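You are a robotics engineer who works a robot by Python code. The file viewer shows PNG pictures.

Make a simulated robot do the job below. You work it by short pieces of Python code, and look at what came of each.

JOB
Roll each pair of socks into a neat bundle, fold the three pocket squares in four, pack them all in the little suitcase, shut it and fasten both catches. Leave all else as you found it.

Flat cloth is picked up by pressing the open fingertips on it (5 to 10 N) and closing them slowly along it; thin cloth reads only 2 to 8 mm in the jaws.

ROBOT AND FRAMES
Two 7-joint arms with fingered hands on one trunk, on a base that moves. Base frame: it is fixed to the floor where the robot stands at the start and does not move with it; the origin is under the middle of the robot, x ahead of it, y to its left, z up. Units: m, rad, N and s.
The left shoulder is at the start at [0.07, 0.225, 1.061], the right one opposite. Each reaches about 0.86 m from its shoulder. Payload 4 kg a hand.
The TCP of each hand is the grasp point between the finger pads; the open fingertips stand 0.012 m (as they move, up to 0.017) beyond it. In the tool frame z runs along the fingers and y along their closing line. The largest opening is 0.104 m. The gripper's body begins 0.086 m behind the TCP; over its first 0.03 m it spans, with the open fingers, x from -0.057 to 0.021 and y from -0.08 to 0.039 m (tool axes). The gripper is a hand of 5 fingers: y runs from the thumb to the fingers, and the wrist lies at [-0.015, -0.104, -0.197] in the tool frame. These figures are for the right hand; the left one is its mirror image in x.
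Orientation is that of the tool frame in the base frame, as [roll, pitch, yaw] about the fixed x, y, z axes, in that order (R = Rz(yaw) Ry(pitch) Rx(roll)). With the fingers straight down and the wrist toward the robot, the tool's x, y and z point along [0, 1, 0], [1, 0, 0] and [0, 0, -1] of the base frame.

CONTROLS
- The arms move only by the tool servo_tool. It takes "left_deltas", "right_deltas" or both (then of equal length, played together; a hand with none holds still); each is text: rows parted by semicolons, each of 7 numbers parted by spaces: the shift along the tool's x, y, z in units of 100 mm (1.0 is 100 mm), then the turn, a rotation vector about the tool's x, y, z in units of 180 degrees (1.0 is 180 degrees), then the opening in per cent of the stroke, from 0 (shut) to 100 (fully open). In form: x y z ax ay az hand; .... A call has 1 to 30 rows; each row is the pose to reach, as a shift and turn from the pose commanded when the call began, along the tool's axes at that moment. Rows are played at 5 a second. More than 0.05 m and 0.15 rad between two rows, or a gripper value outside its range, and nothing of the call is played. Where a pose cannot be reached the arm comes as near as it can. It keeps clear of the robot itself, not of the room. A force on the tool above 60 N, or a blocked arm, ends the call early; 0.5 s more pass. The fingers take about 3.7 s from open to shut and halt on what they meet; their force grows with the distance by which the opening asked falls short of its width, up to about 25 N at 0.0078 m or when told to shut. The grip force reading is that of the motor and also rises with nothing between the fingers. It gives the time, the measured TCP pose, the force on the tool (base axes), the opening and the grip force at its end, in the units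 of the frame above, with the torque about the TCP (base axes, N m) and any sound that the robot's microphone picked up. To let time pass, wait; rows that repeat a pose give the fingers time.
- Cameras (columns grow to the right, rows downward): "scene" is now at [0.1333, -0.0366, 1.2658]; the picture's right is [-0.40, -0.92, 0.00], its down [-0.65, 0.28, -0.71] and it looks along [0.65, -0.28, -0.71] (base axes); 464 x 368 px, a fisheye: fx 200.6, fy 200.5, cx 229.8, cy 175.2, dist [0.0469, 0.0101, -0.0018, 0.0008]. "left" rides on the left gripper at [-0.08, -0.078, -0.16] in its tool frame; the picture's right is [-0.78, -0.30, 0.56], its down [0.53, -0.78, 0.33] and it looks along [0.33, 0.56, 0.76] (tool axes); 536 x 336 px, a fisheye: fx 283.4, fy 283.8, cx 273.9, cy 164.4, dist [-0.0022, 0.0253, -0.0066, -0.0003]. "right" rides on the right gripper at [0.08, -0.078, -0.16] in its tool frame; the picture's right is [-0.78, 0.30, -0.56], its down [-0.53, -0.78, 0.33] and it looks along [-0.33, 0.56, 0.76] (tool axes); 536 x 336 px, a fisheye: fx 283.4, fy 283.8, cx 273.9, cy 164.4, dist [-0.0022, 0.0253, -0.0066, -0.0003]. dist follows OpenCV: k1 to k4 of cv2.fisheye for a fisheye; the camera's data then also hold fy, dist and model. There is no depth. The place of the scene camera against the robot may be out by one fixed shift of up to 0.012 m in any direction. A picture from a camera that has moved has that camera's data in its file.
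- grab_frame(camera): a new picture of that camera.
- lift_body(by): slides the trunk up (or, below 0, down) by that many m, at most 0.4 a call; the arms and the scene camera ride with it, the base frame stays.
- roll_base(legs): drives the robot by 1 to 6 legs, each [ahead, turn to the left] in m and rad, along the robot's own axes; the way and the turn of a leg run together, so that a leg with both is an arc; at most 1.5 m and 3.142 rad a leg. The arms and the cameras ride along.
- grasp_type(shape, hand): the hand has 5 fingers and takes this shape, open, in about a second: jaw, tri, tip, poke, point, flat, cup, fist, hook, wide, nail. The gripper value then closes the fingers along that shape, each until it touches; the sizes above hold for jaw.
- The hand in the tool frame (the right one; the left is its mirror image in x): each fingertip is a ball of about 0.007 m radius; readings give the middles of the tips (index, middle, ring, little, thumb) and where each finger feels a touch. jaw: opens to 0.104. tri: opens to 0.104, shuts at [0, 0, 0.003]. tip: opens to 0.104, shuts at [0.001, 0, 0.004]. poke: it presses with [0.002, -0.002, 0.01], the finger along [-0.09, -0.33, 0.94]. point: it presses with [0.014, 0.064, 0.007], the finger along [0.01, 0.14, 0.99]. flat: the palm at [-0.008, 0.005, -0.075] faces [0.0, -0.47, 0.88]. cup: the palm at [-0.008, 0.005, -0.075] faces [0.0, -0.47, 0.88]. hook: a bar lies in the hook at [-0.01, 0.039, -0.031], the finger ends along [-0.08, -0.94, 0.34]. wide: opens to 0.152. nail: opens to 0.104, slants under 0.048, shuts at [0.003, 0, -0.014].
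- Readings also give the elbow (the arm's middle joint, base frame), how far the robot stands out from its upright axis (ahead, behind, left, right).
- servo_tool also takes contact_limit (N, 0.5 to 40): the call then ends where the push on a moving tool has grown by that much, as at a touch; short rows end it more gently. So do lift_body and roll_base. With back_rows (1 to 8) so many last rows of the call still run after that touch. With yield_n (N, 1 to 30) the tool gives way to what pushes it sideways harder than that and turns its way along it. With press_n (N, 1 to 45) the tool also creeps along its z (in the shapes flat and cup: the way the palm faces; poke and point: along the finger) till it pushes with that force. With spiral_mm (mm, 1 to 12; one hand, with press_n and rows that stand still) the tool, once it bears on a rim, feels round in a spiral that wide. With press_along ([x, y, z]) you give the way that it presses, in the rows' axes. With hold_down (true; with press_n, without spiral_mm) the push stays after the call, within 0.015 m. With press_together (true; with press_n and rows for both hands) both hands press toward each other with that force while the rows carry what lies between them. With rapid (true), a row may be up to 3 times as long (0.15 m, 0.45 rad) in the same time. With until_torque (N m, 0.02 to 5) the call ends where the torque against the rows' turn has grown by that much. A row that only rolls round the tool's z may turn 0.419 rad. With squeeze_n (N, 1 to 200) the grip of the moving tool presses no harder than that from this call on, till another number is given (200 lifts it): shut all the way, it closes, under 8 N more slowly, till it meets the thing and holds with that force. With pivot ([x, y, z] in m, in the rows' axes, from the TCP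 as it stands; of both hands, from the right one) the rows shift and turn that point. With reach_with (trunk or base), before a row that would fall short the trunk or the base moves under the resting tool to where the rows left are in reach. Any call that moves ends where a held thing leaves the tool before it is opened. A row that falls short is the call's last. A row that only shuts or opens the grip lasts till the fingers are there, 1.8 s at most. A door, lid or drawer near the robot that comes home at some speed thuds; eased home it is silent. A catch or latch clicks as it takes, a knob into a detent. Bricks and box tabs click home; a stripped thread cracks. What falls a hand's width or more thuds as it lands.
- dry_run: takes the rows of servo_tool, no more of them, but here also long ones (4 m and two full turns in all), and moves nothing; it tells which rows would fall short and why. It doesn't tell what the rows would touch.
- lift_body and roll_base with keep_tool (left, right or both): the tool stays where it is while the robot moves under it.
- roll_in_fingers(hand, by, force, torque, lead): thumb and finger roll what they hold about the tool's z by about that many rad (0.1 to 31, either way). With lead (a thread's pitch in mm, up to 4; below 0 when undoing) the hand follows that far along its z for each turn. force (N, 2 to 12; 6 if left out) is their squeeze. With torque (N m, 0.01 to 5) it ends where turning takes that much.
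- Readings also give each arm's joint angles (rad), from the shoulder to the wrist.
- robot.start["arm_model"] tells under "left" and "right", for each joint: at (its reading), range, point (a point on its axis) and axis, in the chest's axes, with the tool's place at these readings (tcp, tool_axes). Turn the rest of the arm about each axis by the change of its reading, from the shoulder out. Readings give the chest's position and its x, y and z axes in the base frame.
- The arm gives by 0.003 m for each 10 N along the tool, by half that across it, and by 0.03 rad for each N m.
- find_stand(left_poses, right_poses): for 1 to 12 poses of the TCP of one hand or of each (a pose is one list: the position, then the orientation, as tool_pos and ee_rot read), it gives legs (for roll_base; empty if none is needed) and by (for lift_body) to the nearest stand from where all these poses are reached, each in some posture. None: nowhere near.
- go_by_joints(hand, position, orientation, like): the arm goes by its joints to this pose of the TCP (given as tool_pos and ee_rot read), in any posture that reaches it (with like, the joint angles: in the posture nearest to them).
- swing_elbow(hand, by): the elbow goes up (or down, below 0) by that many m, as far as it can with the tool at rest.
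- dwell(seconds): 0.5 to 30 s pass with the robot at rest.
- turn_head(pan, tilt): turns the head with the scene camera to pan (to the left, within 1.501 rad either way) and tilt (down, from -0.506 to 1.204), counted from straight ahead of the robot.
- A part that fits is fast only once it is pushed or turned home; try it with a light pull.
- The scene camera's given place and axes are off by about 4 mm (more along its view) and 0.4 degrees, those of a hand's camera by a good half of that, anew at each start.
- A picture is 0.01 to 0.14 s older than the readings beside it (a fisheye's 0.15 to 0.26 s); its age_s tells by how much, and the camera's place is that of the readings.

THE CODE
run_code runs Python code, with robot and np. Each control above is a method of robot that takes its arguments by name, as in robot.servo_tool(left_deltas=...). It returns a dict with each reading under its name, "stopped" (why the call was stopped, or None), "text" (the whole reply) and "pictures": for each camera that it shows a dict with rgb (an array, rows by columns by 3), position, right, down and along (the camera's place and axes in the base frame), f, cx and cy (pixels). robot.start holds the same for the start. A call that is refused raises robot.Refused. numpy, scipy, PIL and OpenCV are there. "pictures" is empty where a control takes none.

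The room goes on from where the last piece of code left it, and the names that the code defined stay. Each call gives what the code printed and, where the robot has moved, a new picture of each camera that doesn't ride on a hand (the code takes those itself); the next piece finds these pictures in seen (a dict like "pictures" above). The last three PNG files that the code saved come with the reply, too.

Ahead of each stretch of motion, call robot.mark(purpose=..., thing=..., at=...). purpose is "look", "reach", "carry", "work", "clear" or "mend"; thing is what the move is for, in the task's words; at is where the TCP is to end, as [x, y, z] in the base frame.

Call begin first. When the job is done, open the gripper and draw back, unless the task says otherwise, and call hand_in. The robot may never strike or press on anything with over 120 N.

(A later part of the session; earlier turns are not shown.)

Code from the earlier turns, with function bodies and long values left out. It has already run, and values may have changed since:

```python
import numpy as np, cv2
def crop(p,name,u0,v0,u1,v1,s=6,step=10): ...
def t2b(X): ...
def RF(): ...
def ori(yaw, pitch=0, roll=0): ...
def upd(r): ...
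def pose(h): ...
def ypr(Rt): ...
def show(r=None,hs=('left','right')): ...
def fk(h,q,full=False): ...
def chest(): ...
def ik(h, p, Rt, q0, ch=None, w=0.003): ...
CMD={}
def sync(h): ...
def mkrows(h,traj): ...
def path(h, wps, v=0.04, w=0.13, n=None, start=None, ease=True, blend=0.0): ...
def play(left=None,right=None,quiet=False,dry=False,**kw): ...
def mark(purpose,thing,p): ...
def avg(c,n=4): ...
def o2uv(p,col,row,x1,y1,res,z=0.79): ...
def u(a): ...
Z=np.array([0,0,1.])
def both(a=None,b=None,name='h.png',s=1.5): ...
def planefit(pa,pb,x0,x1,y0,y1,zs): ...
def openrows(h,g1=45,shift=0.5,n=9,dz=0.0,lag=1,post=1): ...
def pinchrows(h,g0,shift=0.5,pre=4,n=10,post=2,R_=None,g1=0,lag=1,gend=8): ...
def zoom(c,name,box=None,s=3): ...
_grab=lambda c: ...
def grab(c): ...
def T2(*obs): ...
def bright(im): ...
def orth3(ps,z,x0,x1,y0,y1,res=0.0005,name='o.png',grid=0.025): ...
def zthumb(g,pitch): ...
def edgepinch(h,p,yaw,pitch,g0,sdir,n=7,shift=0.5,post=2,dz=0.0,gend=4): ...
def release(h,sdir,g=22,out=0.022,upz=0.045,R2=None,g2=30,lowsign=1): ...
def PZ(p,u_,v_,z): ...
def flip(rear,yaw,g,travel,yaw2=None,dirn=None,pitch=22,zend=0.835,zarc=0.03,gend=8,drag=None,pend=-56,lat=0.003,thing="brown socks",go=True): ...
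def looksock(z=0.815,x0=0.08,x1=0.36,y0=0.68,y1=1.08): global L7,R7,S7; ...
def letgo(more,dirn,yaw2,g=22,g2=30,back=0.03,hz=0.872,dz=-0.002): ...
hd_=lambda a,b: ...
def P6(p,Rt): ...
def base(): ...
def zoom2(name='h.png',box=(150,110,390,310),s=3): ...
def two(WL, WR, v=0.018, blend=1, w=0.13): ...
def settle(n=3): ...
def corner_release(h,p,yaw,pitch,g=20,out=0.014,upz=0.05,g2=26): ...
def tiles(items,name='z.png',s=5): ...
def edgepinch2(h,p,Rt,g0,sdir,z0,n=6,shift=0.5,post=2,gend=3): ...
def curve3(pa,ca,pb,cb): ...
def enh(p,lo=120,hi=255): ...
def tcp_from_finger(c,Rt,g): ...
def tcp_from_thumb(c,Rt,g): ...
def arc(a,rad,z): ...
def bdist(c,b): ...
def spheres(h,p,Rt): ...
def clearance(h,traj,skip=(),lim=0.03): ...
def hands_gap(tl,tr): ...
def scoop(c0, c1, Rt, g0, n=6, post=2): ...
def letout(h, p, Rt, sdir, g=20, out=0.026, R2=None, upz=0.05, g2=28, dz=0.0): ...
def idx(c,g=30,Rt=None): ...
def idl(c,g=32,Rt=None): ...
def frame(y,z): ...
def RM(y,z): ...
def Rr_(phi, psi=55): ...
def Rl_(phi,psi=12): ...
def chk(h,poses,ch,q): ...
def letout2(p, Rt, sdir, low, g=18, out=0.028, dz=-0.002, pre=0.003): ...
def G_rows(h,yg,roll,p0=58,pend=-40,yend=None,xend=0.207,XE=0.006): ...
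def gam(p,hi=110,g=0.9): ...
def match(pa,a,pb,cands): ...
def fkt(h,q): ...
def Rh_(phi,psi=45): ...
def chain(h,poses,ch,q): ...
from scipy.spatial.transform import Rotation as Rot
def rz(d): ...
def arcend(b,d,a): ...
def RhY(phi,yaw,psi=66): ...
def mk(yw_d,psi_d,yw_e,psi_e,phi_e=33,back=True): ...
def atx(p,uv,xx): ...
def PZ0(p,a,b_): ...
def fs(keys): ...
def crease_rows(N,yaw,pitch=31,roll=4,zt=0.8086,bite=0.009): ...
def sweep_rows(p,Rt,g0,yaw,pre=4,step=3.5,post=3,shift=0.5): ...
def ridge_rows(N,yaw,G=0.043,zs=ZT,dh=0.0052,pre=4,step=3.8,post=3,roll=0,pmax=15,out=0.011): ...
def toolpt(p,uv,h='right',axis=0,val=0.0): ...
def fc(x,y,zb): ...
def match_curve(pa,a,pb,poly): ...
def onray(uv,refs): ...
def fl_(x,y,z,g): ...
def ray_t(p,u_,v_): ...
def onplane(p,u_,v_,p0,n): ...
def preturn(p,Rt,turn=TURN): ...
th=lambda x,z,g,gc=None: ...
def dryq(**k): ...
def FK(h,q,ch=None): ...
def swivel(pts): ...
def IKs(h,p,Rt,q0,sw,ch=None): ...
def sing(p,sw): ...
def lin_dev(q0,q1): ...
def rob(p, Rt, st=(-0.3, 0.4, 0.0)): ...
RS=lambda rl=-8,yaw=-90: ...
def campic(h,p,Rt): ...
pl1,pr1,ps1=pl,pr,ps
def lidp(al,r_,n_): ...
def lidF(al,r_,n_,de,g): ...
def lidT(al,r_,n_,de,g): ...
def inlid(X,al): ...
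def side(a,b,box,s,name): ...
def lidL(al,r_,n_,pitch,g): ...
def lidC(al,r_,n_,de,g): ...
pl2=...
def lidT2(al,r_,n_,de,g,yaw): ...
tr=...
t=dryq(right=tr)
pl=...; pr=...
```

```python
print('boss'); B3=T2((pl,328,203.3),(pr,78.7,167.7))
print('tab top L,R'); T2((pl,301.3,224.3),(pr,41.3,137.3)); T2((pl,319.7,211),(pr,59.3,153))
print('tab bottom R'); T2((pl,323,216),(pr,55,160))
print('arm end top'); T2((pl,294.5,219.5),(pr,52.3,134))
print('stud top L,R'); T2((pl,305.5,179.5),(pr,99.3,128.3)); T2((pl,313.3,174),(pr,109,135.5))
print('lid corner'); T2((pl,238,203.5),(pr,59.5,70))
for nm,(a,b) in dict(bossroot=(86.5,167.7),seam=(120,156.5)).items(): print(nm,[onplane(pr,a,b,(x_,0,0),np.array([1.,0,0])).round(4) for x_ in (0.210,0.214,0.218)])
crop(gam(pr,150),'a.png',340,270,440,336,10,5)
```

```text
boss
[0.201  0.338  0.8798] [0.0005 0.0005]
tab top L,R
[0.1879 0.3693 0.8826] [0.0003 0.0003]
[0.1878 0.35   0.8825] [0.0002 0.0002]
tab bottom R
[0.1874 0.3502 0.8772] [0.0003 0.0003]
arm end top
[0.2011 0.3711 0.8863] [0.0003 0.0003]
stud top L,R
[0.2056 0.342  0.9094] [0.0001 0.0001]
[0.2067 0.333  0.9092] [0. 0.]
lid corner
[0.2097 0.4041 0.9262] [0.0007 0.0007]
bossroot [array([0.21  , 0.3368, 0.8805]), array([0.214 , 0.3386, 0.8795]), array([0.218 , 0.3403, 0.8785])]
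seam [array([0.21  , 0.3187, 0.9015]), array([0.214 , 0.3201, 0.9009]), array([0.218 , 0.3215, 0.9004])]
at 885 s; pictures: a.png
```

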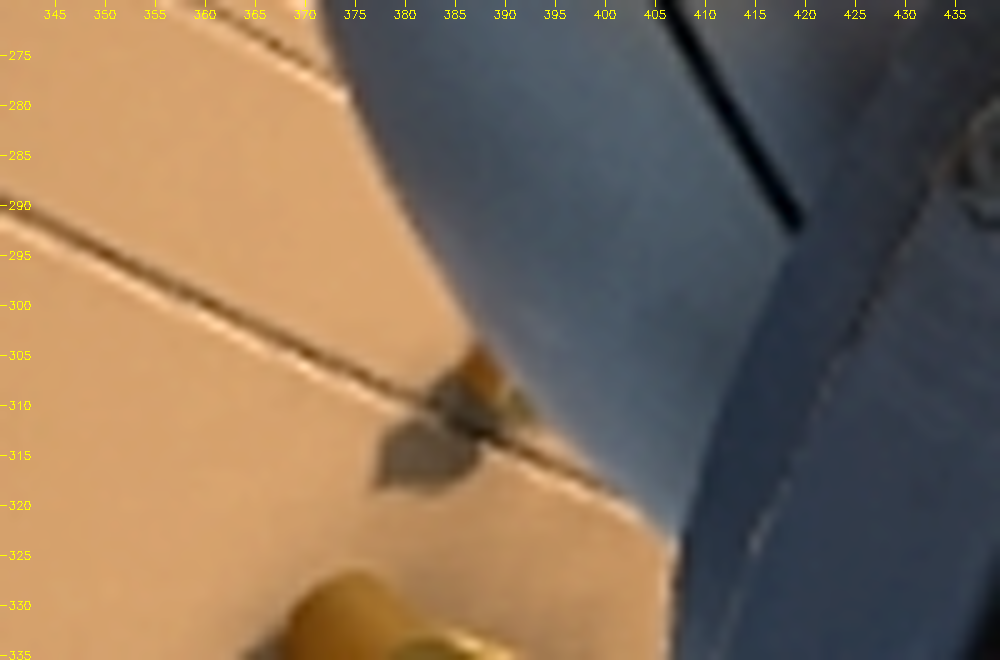

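```python
def hookpose(side,phi,rho=0.024,off=0.0112,x=0.192,yaw=-25,pitch=55,rot=30,piv=(0.338,0.880),g=100):
    s=1 if side=='left' else -1; f=np.radians(phi)
    c=np.array([x,piv[0]+s*(rho*np.cos(f)+off*np.sin(f)),piv[1]+rho*np.sin(f)-off*np.cos(f)])
    Rt=Rot.from_euler('x',s*rot*np.clip(phi/90,0,1),degrees=True)*ori(yaw,pitch,0)
    return (tcp_from_thumb(c,Rt,g),Rt,g)
pR,RR=CMD['right'][0],CMD['right'][1]
app=path('left',[hookpose('left',0,off=0.019,x=0.172,rho=0.030),hookpose('left',0,off=0.017)],v=0.018,blend=0.7)
arc=[hookpose('left',f) for f in range(0,100,10)]
print(dryq(left=app+arc)); hands_gap(app+arc,[(pR-Z*0.01,RR,29)]*len(app+arc))
for w_ in (arc[0],arc[-1]): print('cam',(w_[0]+w_[1].apply([-0.08,-0.078,-0.16])).round(3),'wrist',(w_[0]+w_[1].apply([0.015,-0.104,-0.197])).round(3),'tips',(w_[0]+w_[1].apply([[-0.006,0.059,0.003],[0.043,0.057,-0.019]])).round(3))
mark('work','suitcase lid',pR-Z*0.01)
r=play(right=[(pR+[0.001,0,-0.004],RR,29),(pR+[0.001,0,-0.0075],RR,29)])
r=play(right=[(CMD['right'][0],RR,29)]*3,press_n=15,hold_down=True,press_along=[float(v) for v in RR.inv().apply([0,0,-1])]); sync('right')
p,Rt=pose('right'); print((p+Rt.apply(np.array(r['right_fingertips']))).round(4)); print(r.get('right_touch'))
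mark('reach','left catch',app[-1][0])
r=play(left=app); show()
pl=avg('left',3); pr=avg('right',3); crop(gam(pl,170),'a.png',250,200,370,330,7,10); crop(gam(pr,170),'b.png',0,60,160,220,6,10)
p,Rt=pose('left'); print((p+Rt.apply(np.array(r['left_fingertips']))).round(4))
```

```text
every row is in reach
gap (np.float64(0.013), 'cam', 'cam', 15)
cam [0.028 0.35  0.948] wrist [0.027 0.455 0.947] tips [[0.251 0.328 0.966]
 [0.255 0.38  0.977]]
cam [0.028 0.3   0.966] wrist [0.027 0.391 1.019] tips [[0.251 0.271 0.971]
 [0.255 0.311 1.007]]
right t=886.2 [0.2087 0.2103 0.9156] [12.6 62.  -0.7] F [ 3.  -3.6  4.6] w 0.0295 gf 0.0 elb [-0.28  0.03  0.85]
right t=887.3 [0.2079 0.2103 0.9118] [12.6 62.4 -0.7] F [ 4.3 -3.9 10.2] w 0.0323 gf 0.1 elb [-0.29  0.03  0.85]
   right_touch [[0.0058, 0.02, 0.006], [-0.0117, 0.0203, 0.0067], [-0.0277, 0.0171, 0.0034], None, None]
[[0.2212 0.219  0.9312]
 [0.2246 0.2026 0.9307]
 [0.2236 0.1851 0.9326]
 [0.2175 0.1684 0.9383]
 [0.1994 0.2078 0.8897]]
[[0.0058, 0.02, 0.006], [-0.0117, 0.0203, 0.0067], [-0.0277, 0.0171, 0.0034], None, None]
left t=889.0 [0.2187 0.3488 0.9145] [-24.8  54.6  -0.1] F [-1.3 -1.1  0. ] w 0.1037 gf 0.1 elb [0.02 0.76 0.98]
   left_touch [None, None, None, None, [0.0005, -0.053, -0.0097]]
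   right_touch [[0.0058, 0.0191, 0.0066], [-0.0122, 0.0206, 0.0091], [-0.0279, 0.0167, 0.0032], None, None]
left t=889.0 [0.2187 0.3488 0.9145] [-24.8  54.6  -0.1] F [-1.3 -1.1  0. ] w 0.1037 gf 0.1 elb [0.02 0.76 0.98]
right t=889.0 [0.2079 0.2102 0.9124] [12.9 62.9 -1.1] F [ 6.5 -3.9 15.9] w 0.0304 gf 0.1 elb [-0.29  0.04  0.85]
   right_touch [[0.0058, 0.0191, 0.0066], [-0.0122, 0.0206, 0.0091], [-0.0279, 0.0167, 0.0032], None, None]
   left_touch [None, None, None, None, [0.0005, -0.053, -0.0097]]
[[0.2494 0.3288 0.96  ]
 [0.2576 0.3428 0.9607]
 [0.2623 0.3599 0.9639]
 [0.2529 0.3805 0.9716]
 [0.1855 0.3643 0.863 ]]
at 889 s; pictures: scene, a.png, b.png
```

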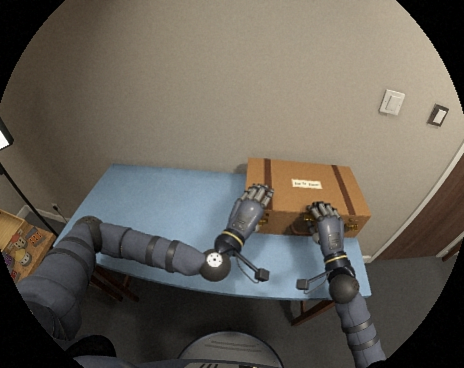

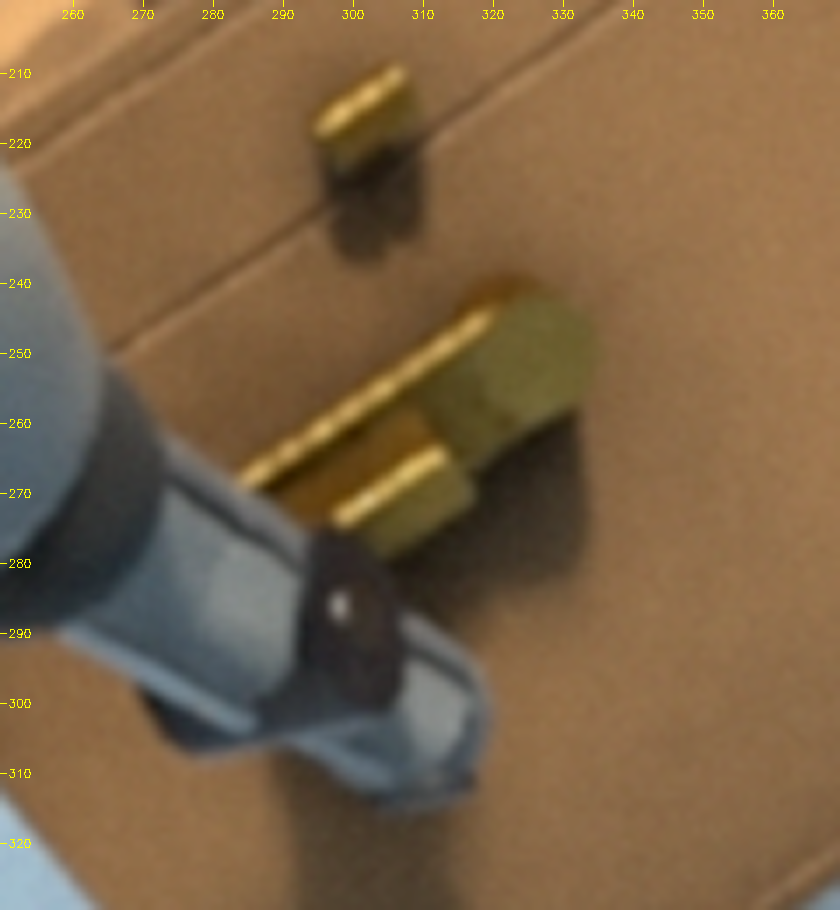

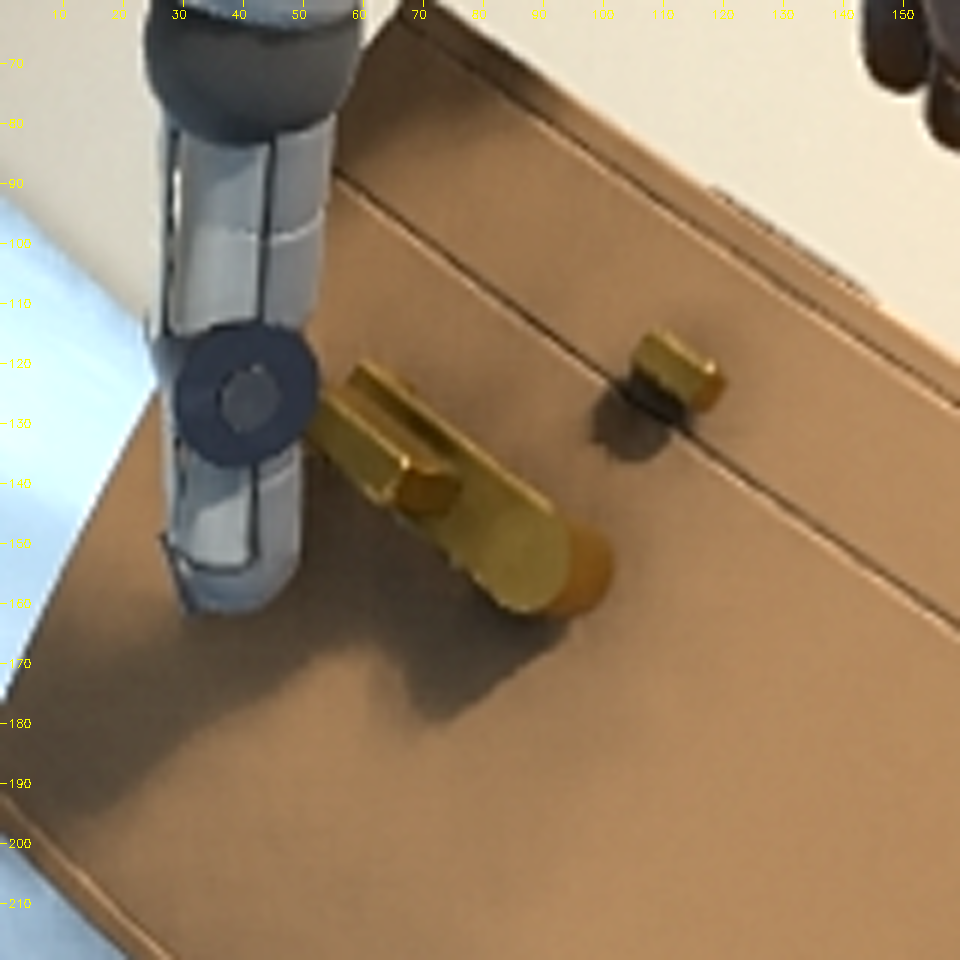

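```python
def hp(phi,**k):
    k0=dict(x=0.191,yaw=-31,pitch=62,rot=20,g=float(np.interp(phi,[0,45,90],[66,52,50]))); k0.update(k); return hookpose('left',phi,**k0)
pre=[hp(0,off=0.019,x=0.187,yaw=-27,pitch=57.5,g=90,rho=0.026),hp(0,off=0.019,x=0.187,yaw=-29,pitch=60,g=82,rho=0.025),hp(0,off=0.018,x=0.189,g=74),hp(0,off=0.017,g=68),hp(0,off=0.014),hp(0)]
arc=[hp(f) for f in (8,18,28,38,48)]
rest=[hp(f) for f in (58,68,78,88,98)]
print(dryq(left=pre+arc+rest)); hands_gap(pre+arc+rest,[(CMD['right'][0],CMD['right'][1],29)]*16)
for w_ in (pre[-1],arc[-1],rest[-1]):
    yy=0.007+0.00052*w_[2]; print('tips',(w_[0]+w_[1].apply([[-0.006,yy,0.004],[0.027,yy,0],[0.043,yy,-0.014]])).round(3))
```

```text
every row is in reach
gap (np.float64(0.045), 'cam', 'cam', 15)
tips [[0.222 0.336 0.942]
 [0.236 0.366 0.944]
 [0.234 0.386 0.951]]
tips [[0.216 0.329 0.946]
 [0.23  0.359 0.953]
 [0.228 0.377 0.963]]
tips [[0.216 0.305 0.953]
 [0.23  0.333 0.965]
 [0.227 0.349 0.978]]
at 889 s; pictures: scene
```

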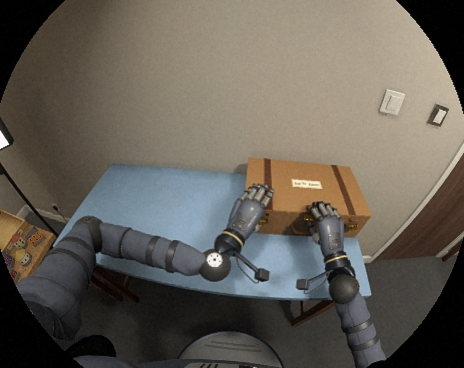

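```python
def hp(phi,**k):
    k0=dict(x=0.191,yaw=-31,pitch=62,rot=20,g=66); k0.update(k); return hookpose('left',phi,**k0)
pre=[hp(0,off=0.020,x=0.185,yaw=-27,pitch=57.5,g=92,rho=0.026),hp(0,off=0.020,x=0.185,yaw=-29,pitch=60,g=85,rho=0.025),hp(0,off=0.020,x=0.186,g=78),hp(0,off=0.019,x=0.188,g=72),hp(0,off=0.018,x=0.190),hp(0,off=0.015),hp(0)]
arc=[hp(f) for f in (9,19,29,39,49)]
mark('work','left catch',hp(90)[0])
r=play(left=pre+arc); show()
print([l for l in r['text'].split('\n') if any(w_ in l for w_ in ('sound','heard','click'))])
pl=avg('left',3); pr=avg('right',3); crop(gam(pl,170),'a.png',230,180,350,310,7,10); crop(gam(pr,170),'b.png',0,40,160,200,6,10)
p,Rt=pose('left'); print((p+Rt.apply(np.array(r['left_fingertips']))).round(4)[-1]); tt=[x for x in (r.get('left_touch') or []) if x]
if tt: print((p+Rt.apply(np.array(tt))).round(4))
```

```text
left t=892.7 [0.2058 0.3463 0.9274] [-45.   55.2  16.4] F [ 0.6  0.2 -0.5] w 0.0711 gf 0.1 elb [0.02 0.78 1.01]
   left_touch [None, None, None, None, [-0.0018, -0.0371, -0.0032]]
   right_touch [[0.0065, 0.0168, 0.0066], [-0.0134, 0.0184, 0.0085], None, None, [-0.0052, -0.0245, 0.011]]
left t=892.7 [0.2058 0.3463 0.9274] [-45.   55.2  16.4] F [ 0.6  0.2 -0.5] w 0.0711 gf 0.1 elb [0.02 0.78 1.01]
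right t=892.7 [0.2086 0.2102 0.9137] [12.2 62.8 -0.3] F [ 8.1 -3.6 15.3] w 0.0302 gf 0.0 elb [-0.29  0.04  0.85]
   right_touch [[0.0065, 0.0168, 0.0066], [-0.0134, 0.0184, 0.0085], None, None, [-0.0052, -0.0245, 0.011]]
   left_touch [None, None, None, None, [-0.0018, -0.0371, -0.0032]]
[]
[0.1906 0.3631 0.8898]
[[0.1875 0.3609 0.8984]]
at 893 s; pictures: scene, a.png, b.png
```

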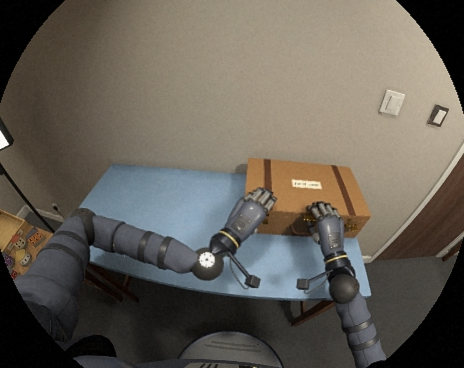

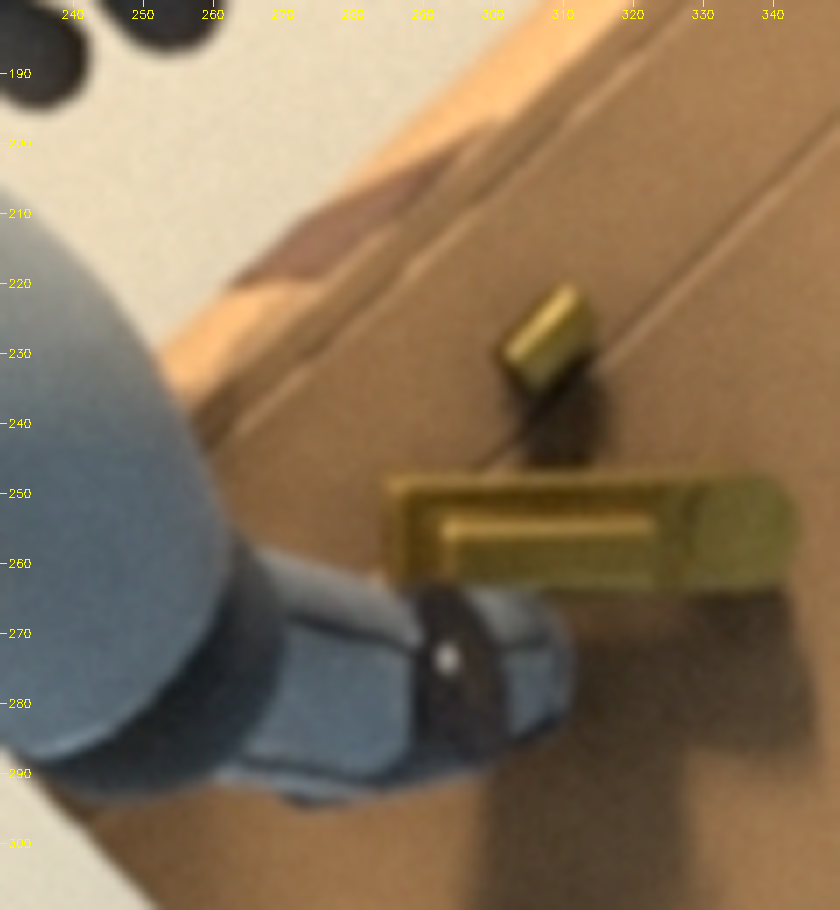

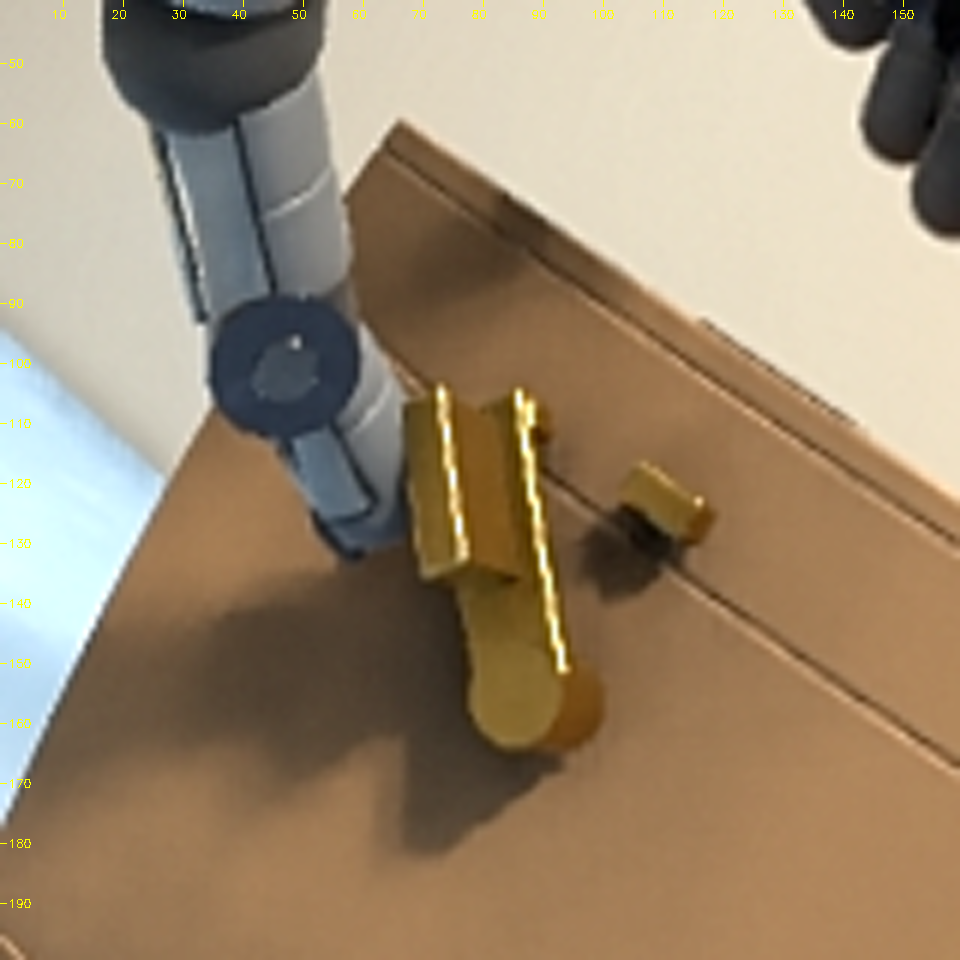

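```python
rest=[hp(f,rho=0.0225,off=0.0108) for f in (57,66,75,82,88,92,92)]
r=play(left=rest); show()
print([l for l in r['text'].split('\n') if any(w_ in l for w_ in ('sound','heard','click'))], r.get('left_mean force'))
pl=avg('left',3); pr=avg('right',3); crop(gam(pl,170),'a.png',230,180,350,310,7,10); crop(gam(pr,170),'b.png',20,40,180,200,6,10)
p,Rt=pose('left'); print((p+Rt.apply(np.array(r['left_fingertips']))).round(4)[-1]); tt=[x for x in (r.get('left_touch') or []) if x]
if tt: print((p+Rt.apply(np.array(tt))).round(4))
```

```text
left t=894.1 [0.2056 0.3266 0.9373] [-52.7  48.4  26. ] F [0.2 0.1 1.2] w 0.0699 gf 0.0 elb [0.04 0.75 1.02]
   left_touch [None, None, None, None, [-0.0042, -0.0391, 0.0042]]
   right_touch [[0.0063, 0.0169, 0.0057], [-0.0133, 0.0189, 0.0099], None, None, [-0.005, -0.0242, 0.011]]
left t=894.1 [0.2056 0.3266 0.9373] [-52.7  48.4  26. ] F [0.2 0.1 1.2] w 0.0699 gf 0.0 elb [0.04 0.75 1.02]
right t=894.1 [0.2085 0.2105 0.9137] [12.2 62.7 -0.2] F [ 7.3 -3.7 15. ] w 0.0298 gf 0.0 elb [-0.29  0.04  0.85]
   right_touch [[0.0063, 0.0169, 0.0057], [-0.0133, 0.0189, 0.0099], None, None, [-0.005, -0.0242, 0.011]]
   left_touch [None, None, None, None, [-0.0042, -0.0391, 0.0042]]
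[] None
[0.191  0.3494 0.9032]
[[0.1909 0.3427 0.9043]]
at 894 s; pictures: scene, a.png, b.png
```

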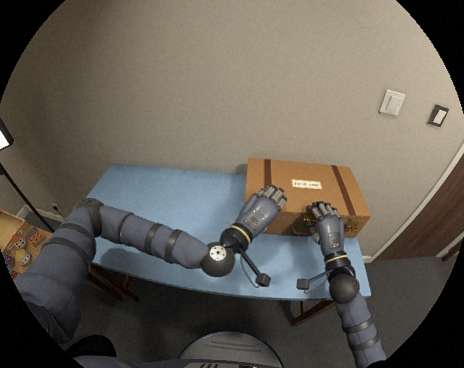

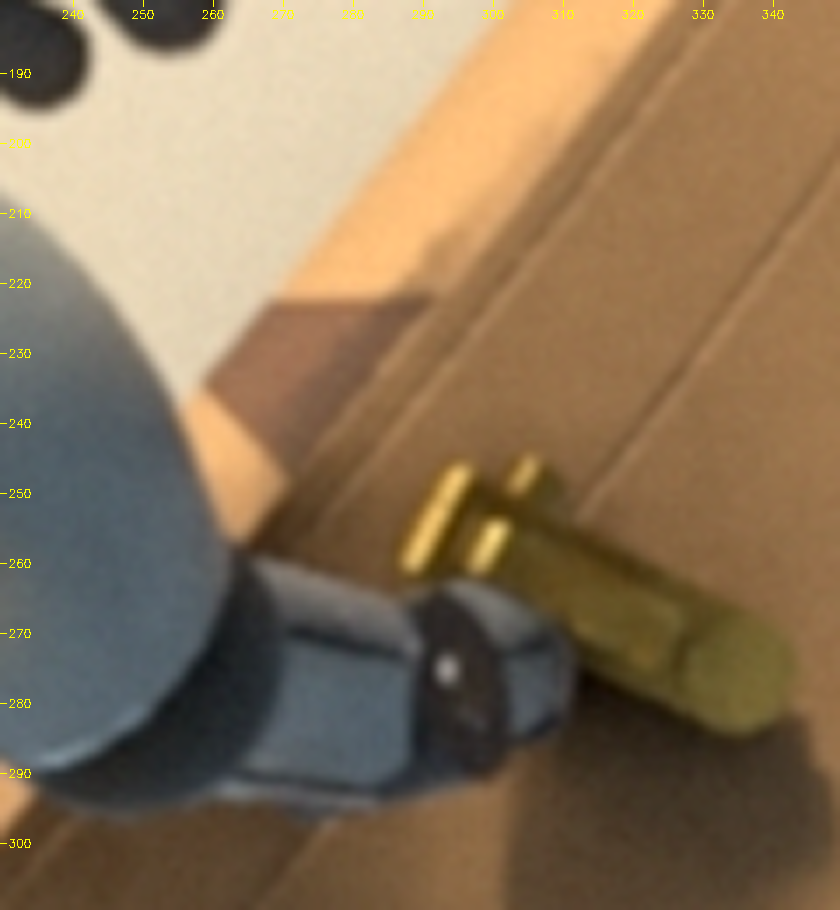

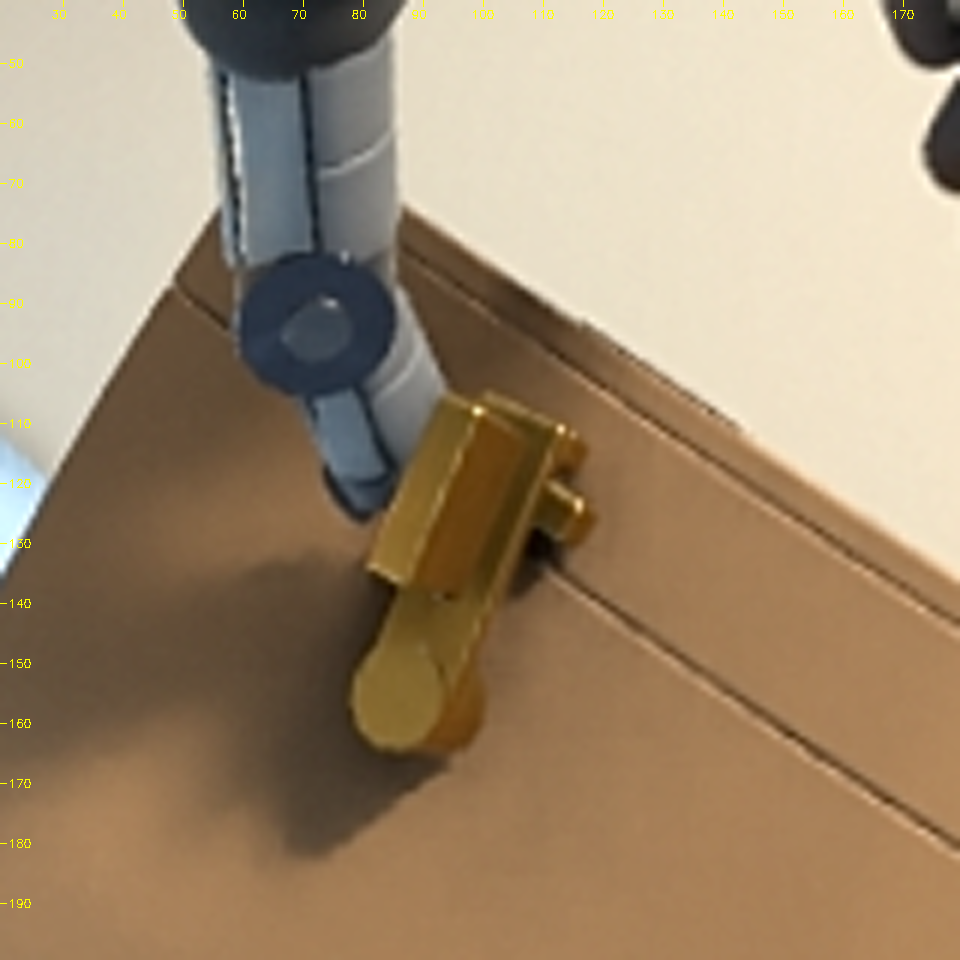

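```python
pL,RL=CMD['left'][0],CMD['left'][1]
r=play(left=[(pL+[0,-0.0015,0],RL,66),(pL+[0,-0.0033,0],RL,66),(pL+[0,-0.0033,0],RL,66)])
print([l for l in r['text'].split('\n') if not l.startswith(('left_','right_','chest','trunk','robot','stands','head'))])
pl=avg('left',3); pr=avg('right',3); crop(gam(pl,170),'a.png',260,220,360,310,9,10); crop(gam(pr,170),'b.png',60,85,140,175,11,5)
p,Rt=pose('left'); print((p+Rt.apply(np.array(r['left_fingertips']))).round(4)[-1])
X=np.array([1.,0,0]); print(onplane(pr,86,156,(0.201,0,0),X).round(4))
```

```text
left t=895.2 [0.2057 0.3249 0.9367] [-52.6  48.2  26.1] F [0.5 3.1 0.5] w 0.069 gf 0.1 elb [0.05 0.75 1.02]
   left_touch [None, None, None, None, [-0.0027, -0.0408, 0.0042]]
   right_touch [[0.0059, 0.0169, 0.0066], [-0.0129, 0.0188, 0.0104], None, None, [-0.0053, -0.0238, 0.0111]]
['clock: 895.2', "left joints allow a turn about the tool's z of: [2.269, -1.92]", 'stops so far: 2']
[0.192  0.3479 0.9031]
[0.201  0.3378 0.8806]
at 895 s; pictures: scene, a.png, b.png
```

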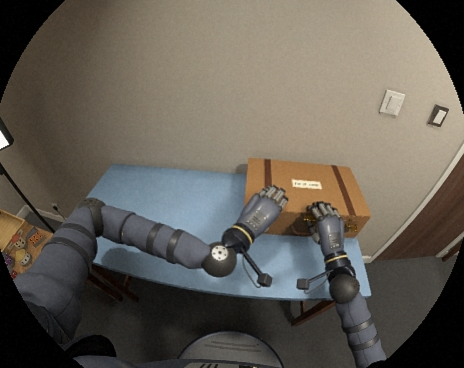

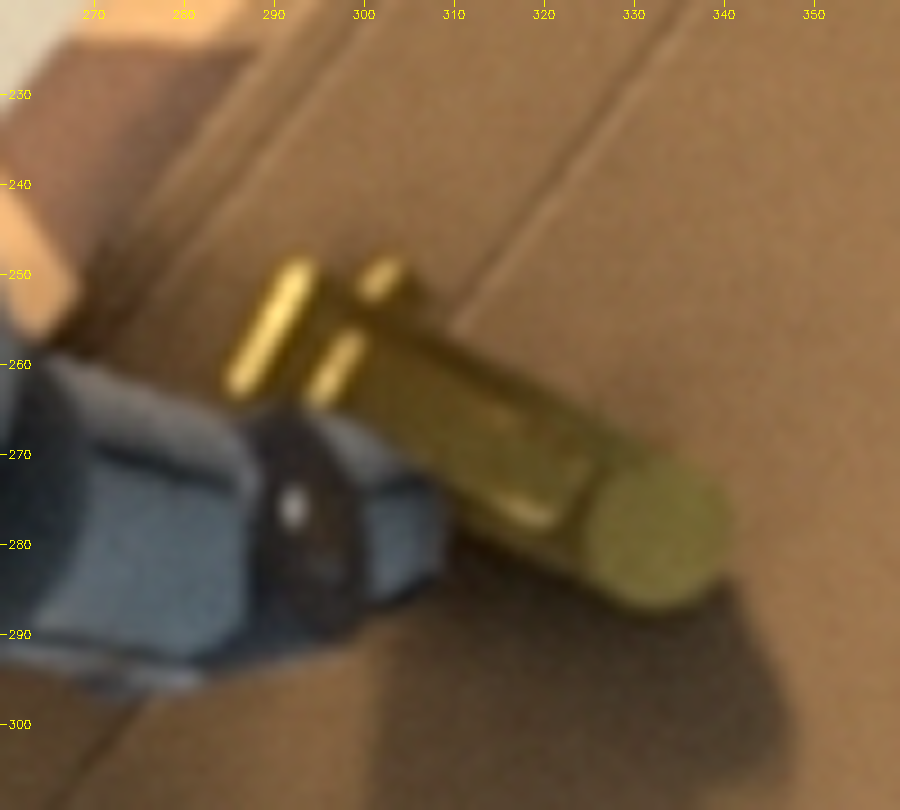

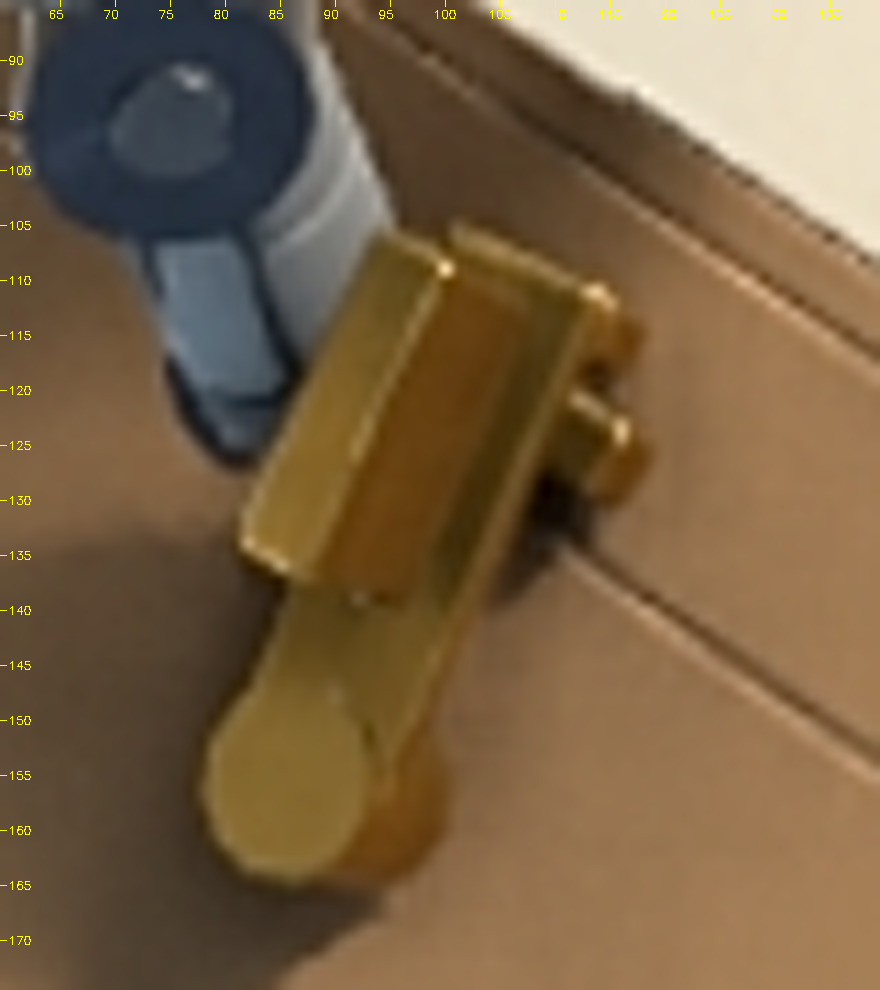

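```python
def hookang(pic,b,e,x=0.201):
    B=onplane(pic,*b,(x,0,0),np.array([1.,0,0])); E=onplane(pic,*e,(x,0,0),np.array([1.,0,0])); d=E-B; print(B.round(4),E.round(4),'angle',np.degrees(np.arctan2(d[2],abs(d[1]) if False else d[1])).round(1))
hookang(pr,(86,156),(106.3,108.7))
pL,RL=CMD['left'][0],CMD['left'][1]
r=play(left=[(pL+[0,-0.0017,0.0003],RL,66),(pL+[0,-0.0034,0.0006],RL,66),(pL+[0,-0.005,0.001],RL,66),(pL+[0,-0.005,0.001],RL,66)])
def extra(r): print([l for l in r['text'].split('\n') if not l.startswith(('left_','right_','chest','trunk','robot','stands','head','left joints','right joints'))])
extra(r); show()
pl=avg('left',3); pr=avg('right',3); crop(gam(pl,170),'a.png',260,220,360,310,9,10); crop(gam(pr,170),'b.png',60,85,140,175,11,5)
p,Rt=pose('left'); print((p+Rt.apply(np.array(r['left_fingertips']))).round(4)[-1])
```

```text
[0.201  0.3378 0.8806] [0.201  0.3436 0.9146] angle 80.3
left t=896.5 [0.2063 0.3211 0.9378] [-52.8  48.   26.4] F [-0.9  7.3 -0.2] w 0.0705 gf 0.0 elb [0.05 0.75 1.03]
   left_touch [None, None, None, None, [-0.0025, -0.0408, 0.0042]]
   right_touch [[0.0048, 0.0182, 0.0059], [-0.0139, 0.0191, 0.0091], None, None, None]
['clock: 896.5', 'stops so far: 2']
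left t=896.5 [0.2063 0.3211 0.9378] [-52.8  48.   26.4] F [-0.9  7.3 -0.2] w 0.0705 gf 0.0 elb [0.05 0.75 1.03]
right t=896.5 [0.2088 0.2098 0.9134] [12.1 62.7 -0.4] F [ 7.8 -6.3 14.6] w 0.0293 gf 0.0 elb [-0.29  0.04  0.85]
   right_touch [[0.0048, 0.0182, 0.0059], [-0.0139, 0.0191, 0.0091], None, None, None]
   left_touch [None, None, None, None, [-0.0025, -0.0408, 0.0042]]
[0.1906 0.3449 0.9037]
at 897 s; pictures: scene, a.png, b.png
```

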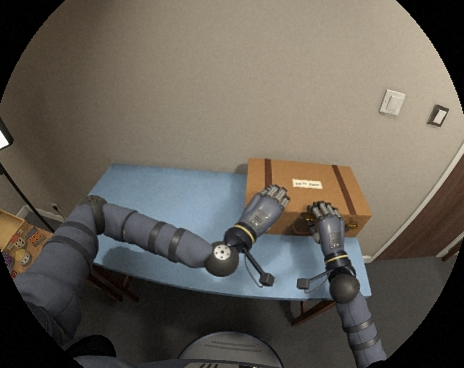

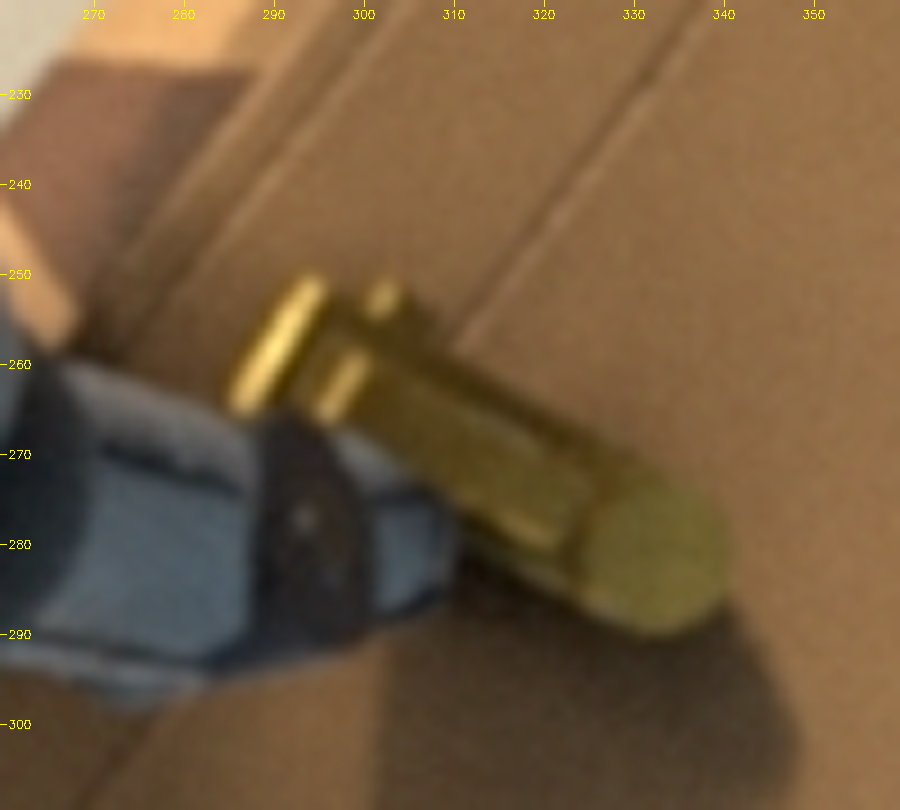

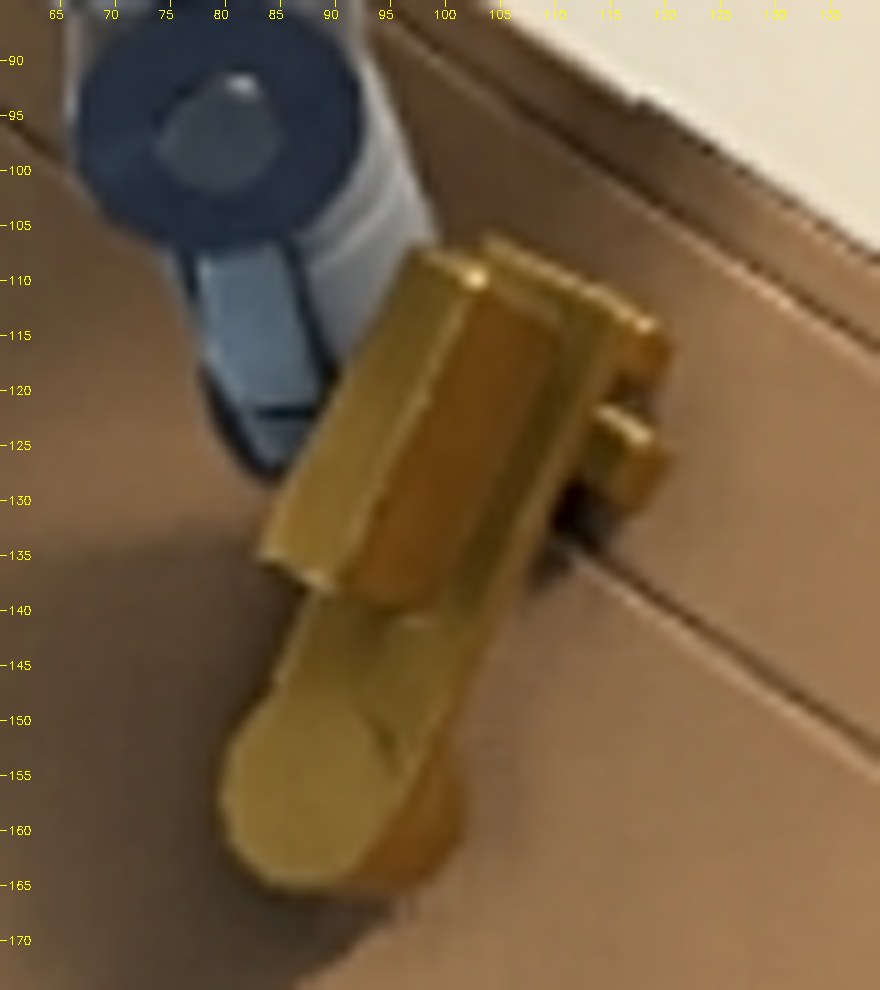

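```python
hookang(pr,(87.5,156.5),(109.5,109.7))
sync('right'); RR=CMD['right'][1]
r=play(right=[(CMD['right'][0],RR,29)]*3,press_n=25,hold_down=True,press_along=[float(v) for v in RR.inv().apply([0,0,-1])]); sync('right')
pL,RL=CMD['left'][0],CMD['left'][1]
r=play(left=[(pL+[0,-d_,0.1*d_],RL,66) for d_ in (0.002,0.004,0.006,0.0075,0.0075)])
extra(r); show()
pl=avg('left',3); pr=avg('right',3); crop(gam(pl,170),'a.png',260,220,360,310,9,10); crop(gam(pr,170),'b.png',60,85,140,175,11,5)
p,Rt=pose('left'); print((p+Rt.apply(np.array(r['left_fingertips']))).round(4)[-1])
```

```text
[0.201  0.3355 0.8806] [0.201  0.34   0.9149] angle 82.6
right t=898.5 [0.2077 0.2097 0.9116] [12.4 63.3 -0.6] F [ 7.3 -7.9 21.6] w 0.0312 gf 0.1 elb [-0.29  0.04  0.84]
   left_touch [None, None, None, None, [-0.0042, -0.0393, 0.0042]]
   right_touch [[0.0059, 0.0198, 0.0059], [-0.0135, 0.0212, 0.01], [-0.0276, 0.0179, 0.0027], None, None]
left t=900.0 [0.2058 0.317  0.9385] [-52.9  47.7  26.7] F [-1.6 12.5 -0.1] w 0.0711 gf 0.1 elb [0.05 0.74 1.03]
   left_touch [None, None, None, None, [-0.0026, -0.0412, 0.0041]]
   right_touch [[0.0056, 0.0191, 0.0059], [-0.0132, 0.0216, 0.0106], [-0.0281, 0.0176, 0.003], None, None]
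   heard click
['clock: 900.0', 'heard: click', 'stops so far: 2']
left t=900.0 [0.2058 0.317  0.9385] [-52.9  47.7  26.7] F [-1.6 12.5 -0.1] w 0.0711 gf 0.1 elb [0.05 0.74 1.03]
right t=900.0 [0.2079 0.21   0.9119] [12.6 63.5 -0.9] F [ 8.3 -9.5 25. ] w 0.031 gf 0.1 elb [-0.29  0.04  0.84]
   right_touch [[0.0056, 0.0191, 0.0059], [-0.0132, 0.0216, 0.0106], [-0.0281, 0.0176, 0.003], None, None]
   left_touch [None, None, None, None, [-0.0026, -0.0412, 0.0041]]
   heard click
[0.1911 0.3408 0.9044]
at 900 s; pictures: scene, a.png, b.png
```

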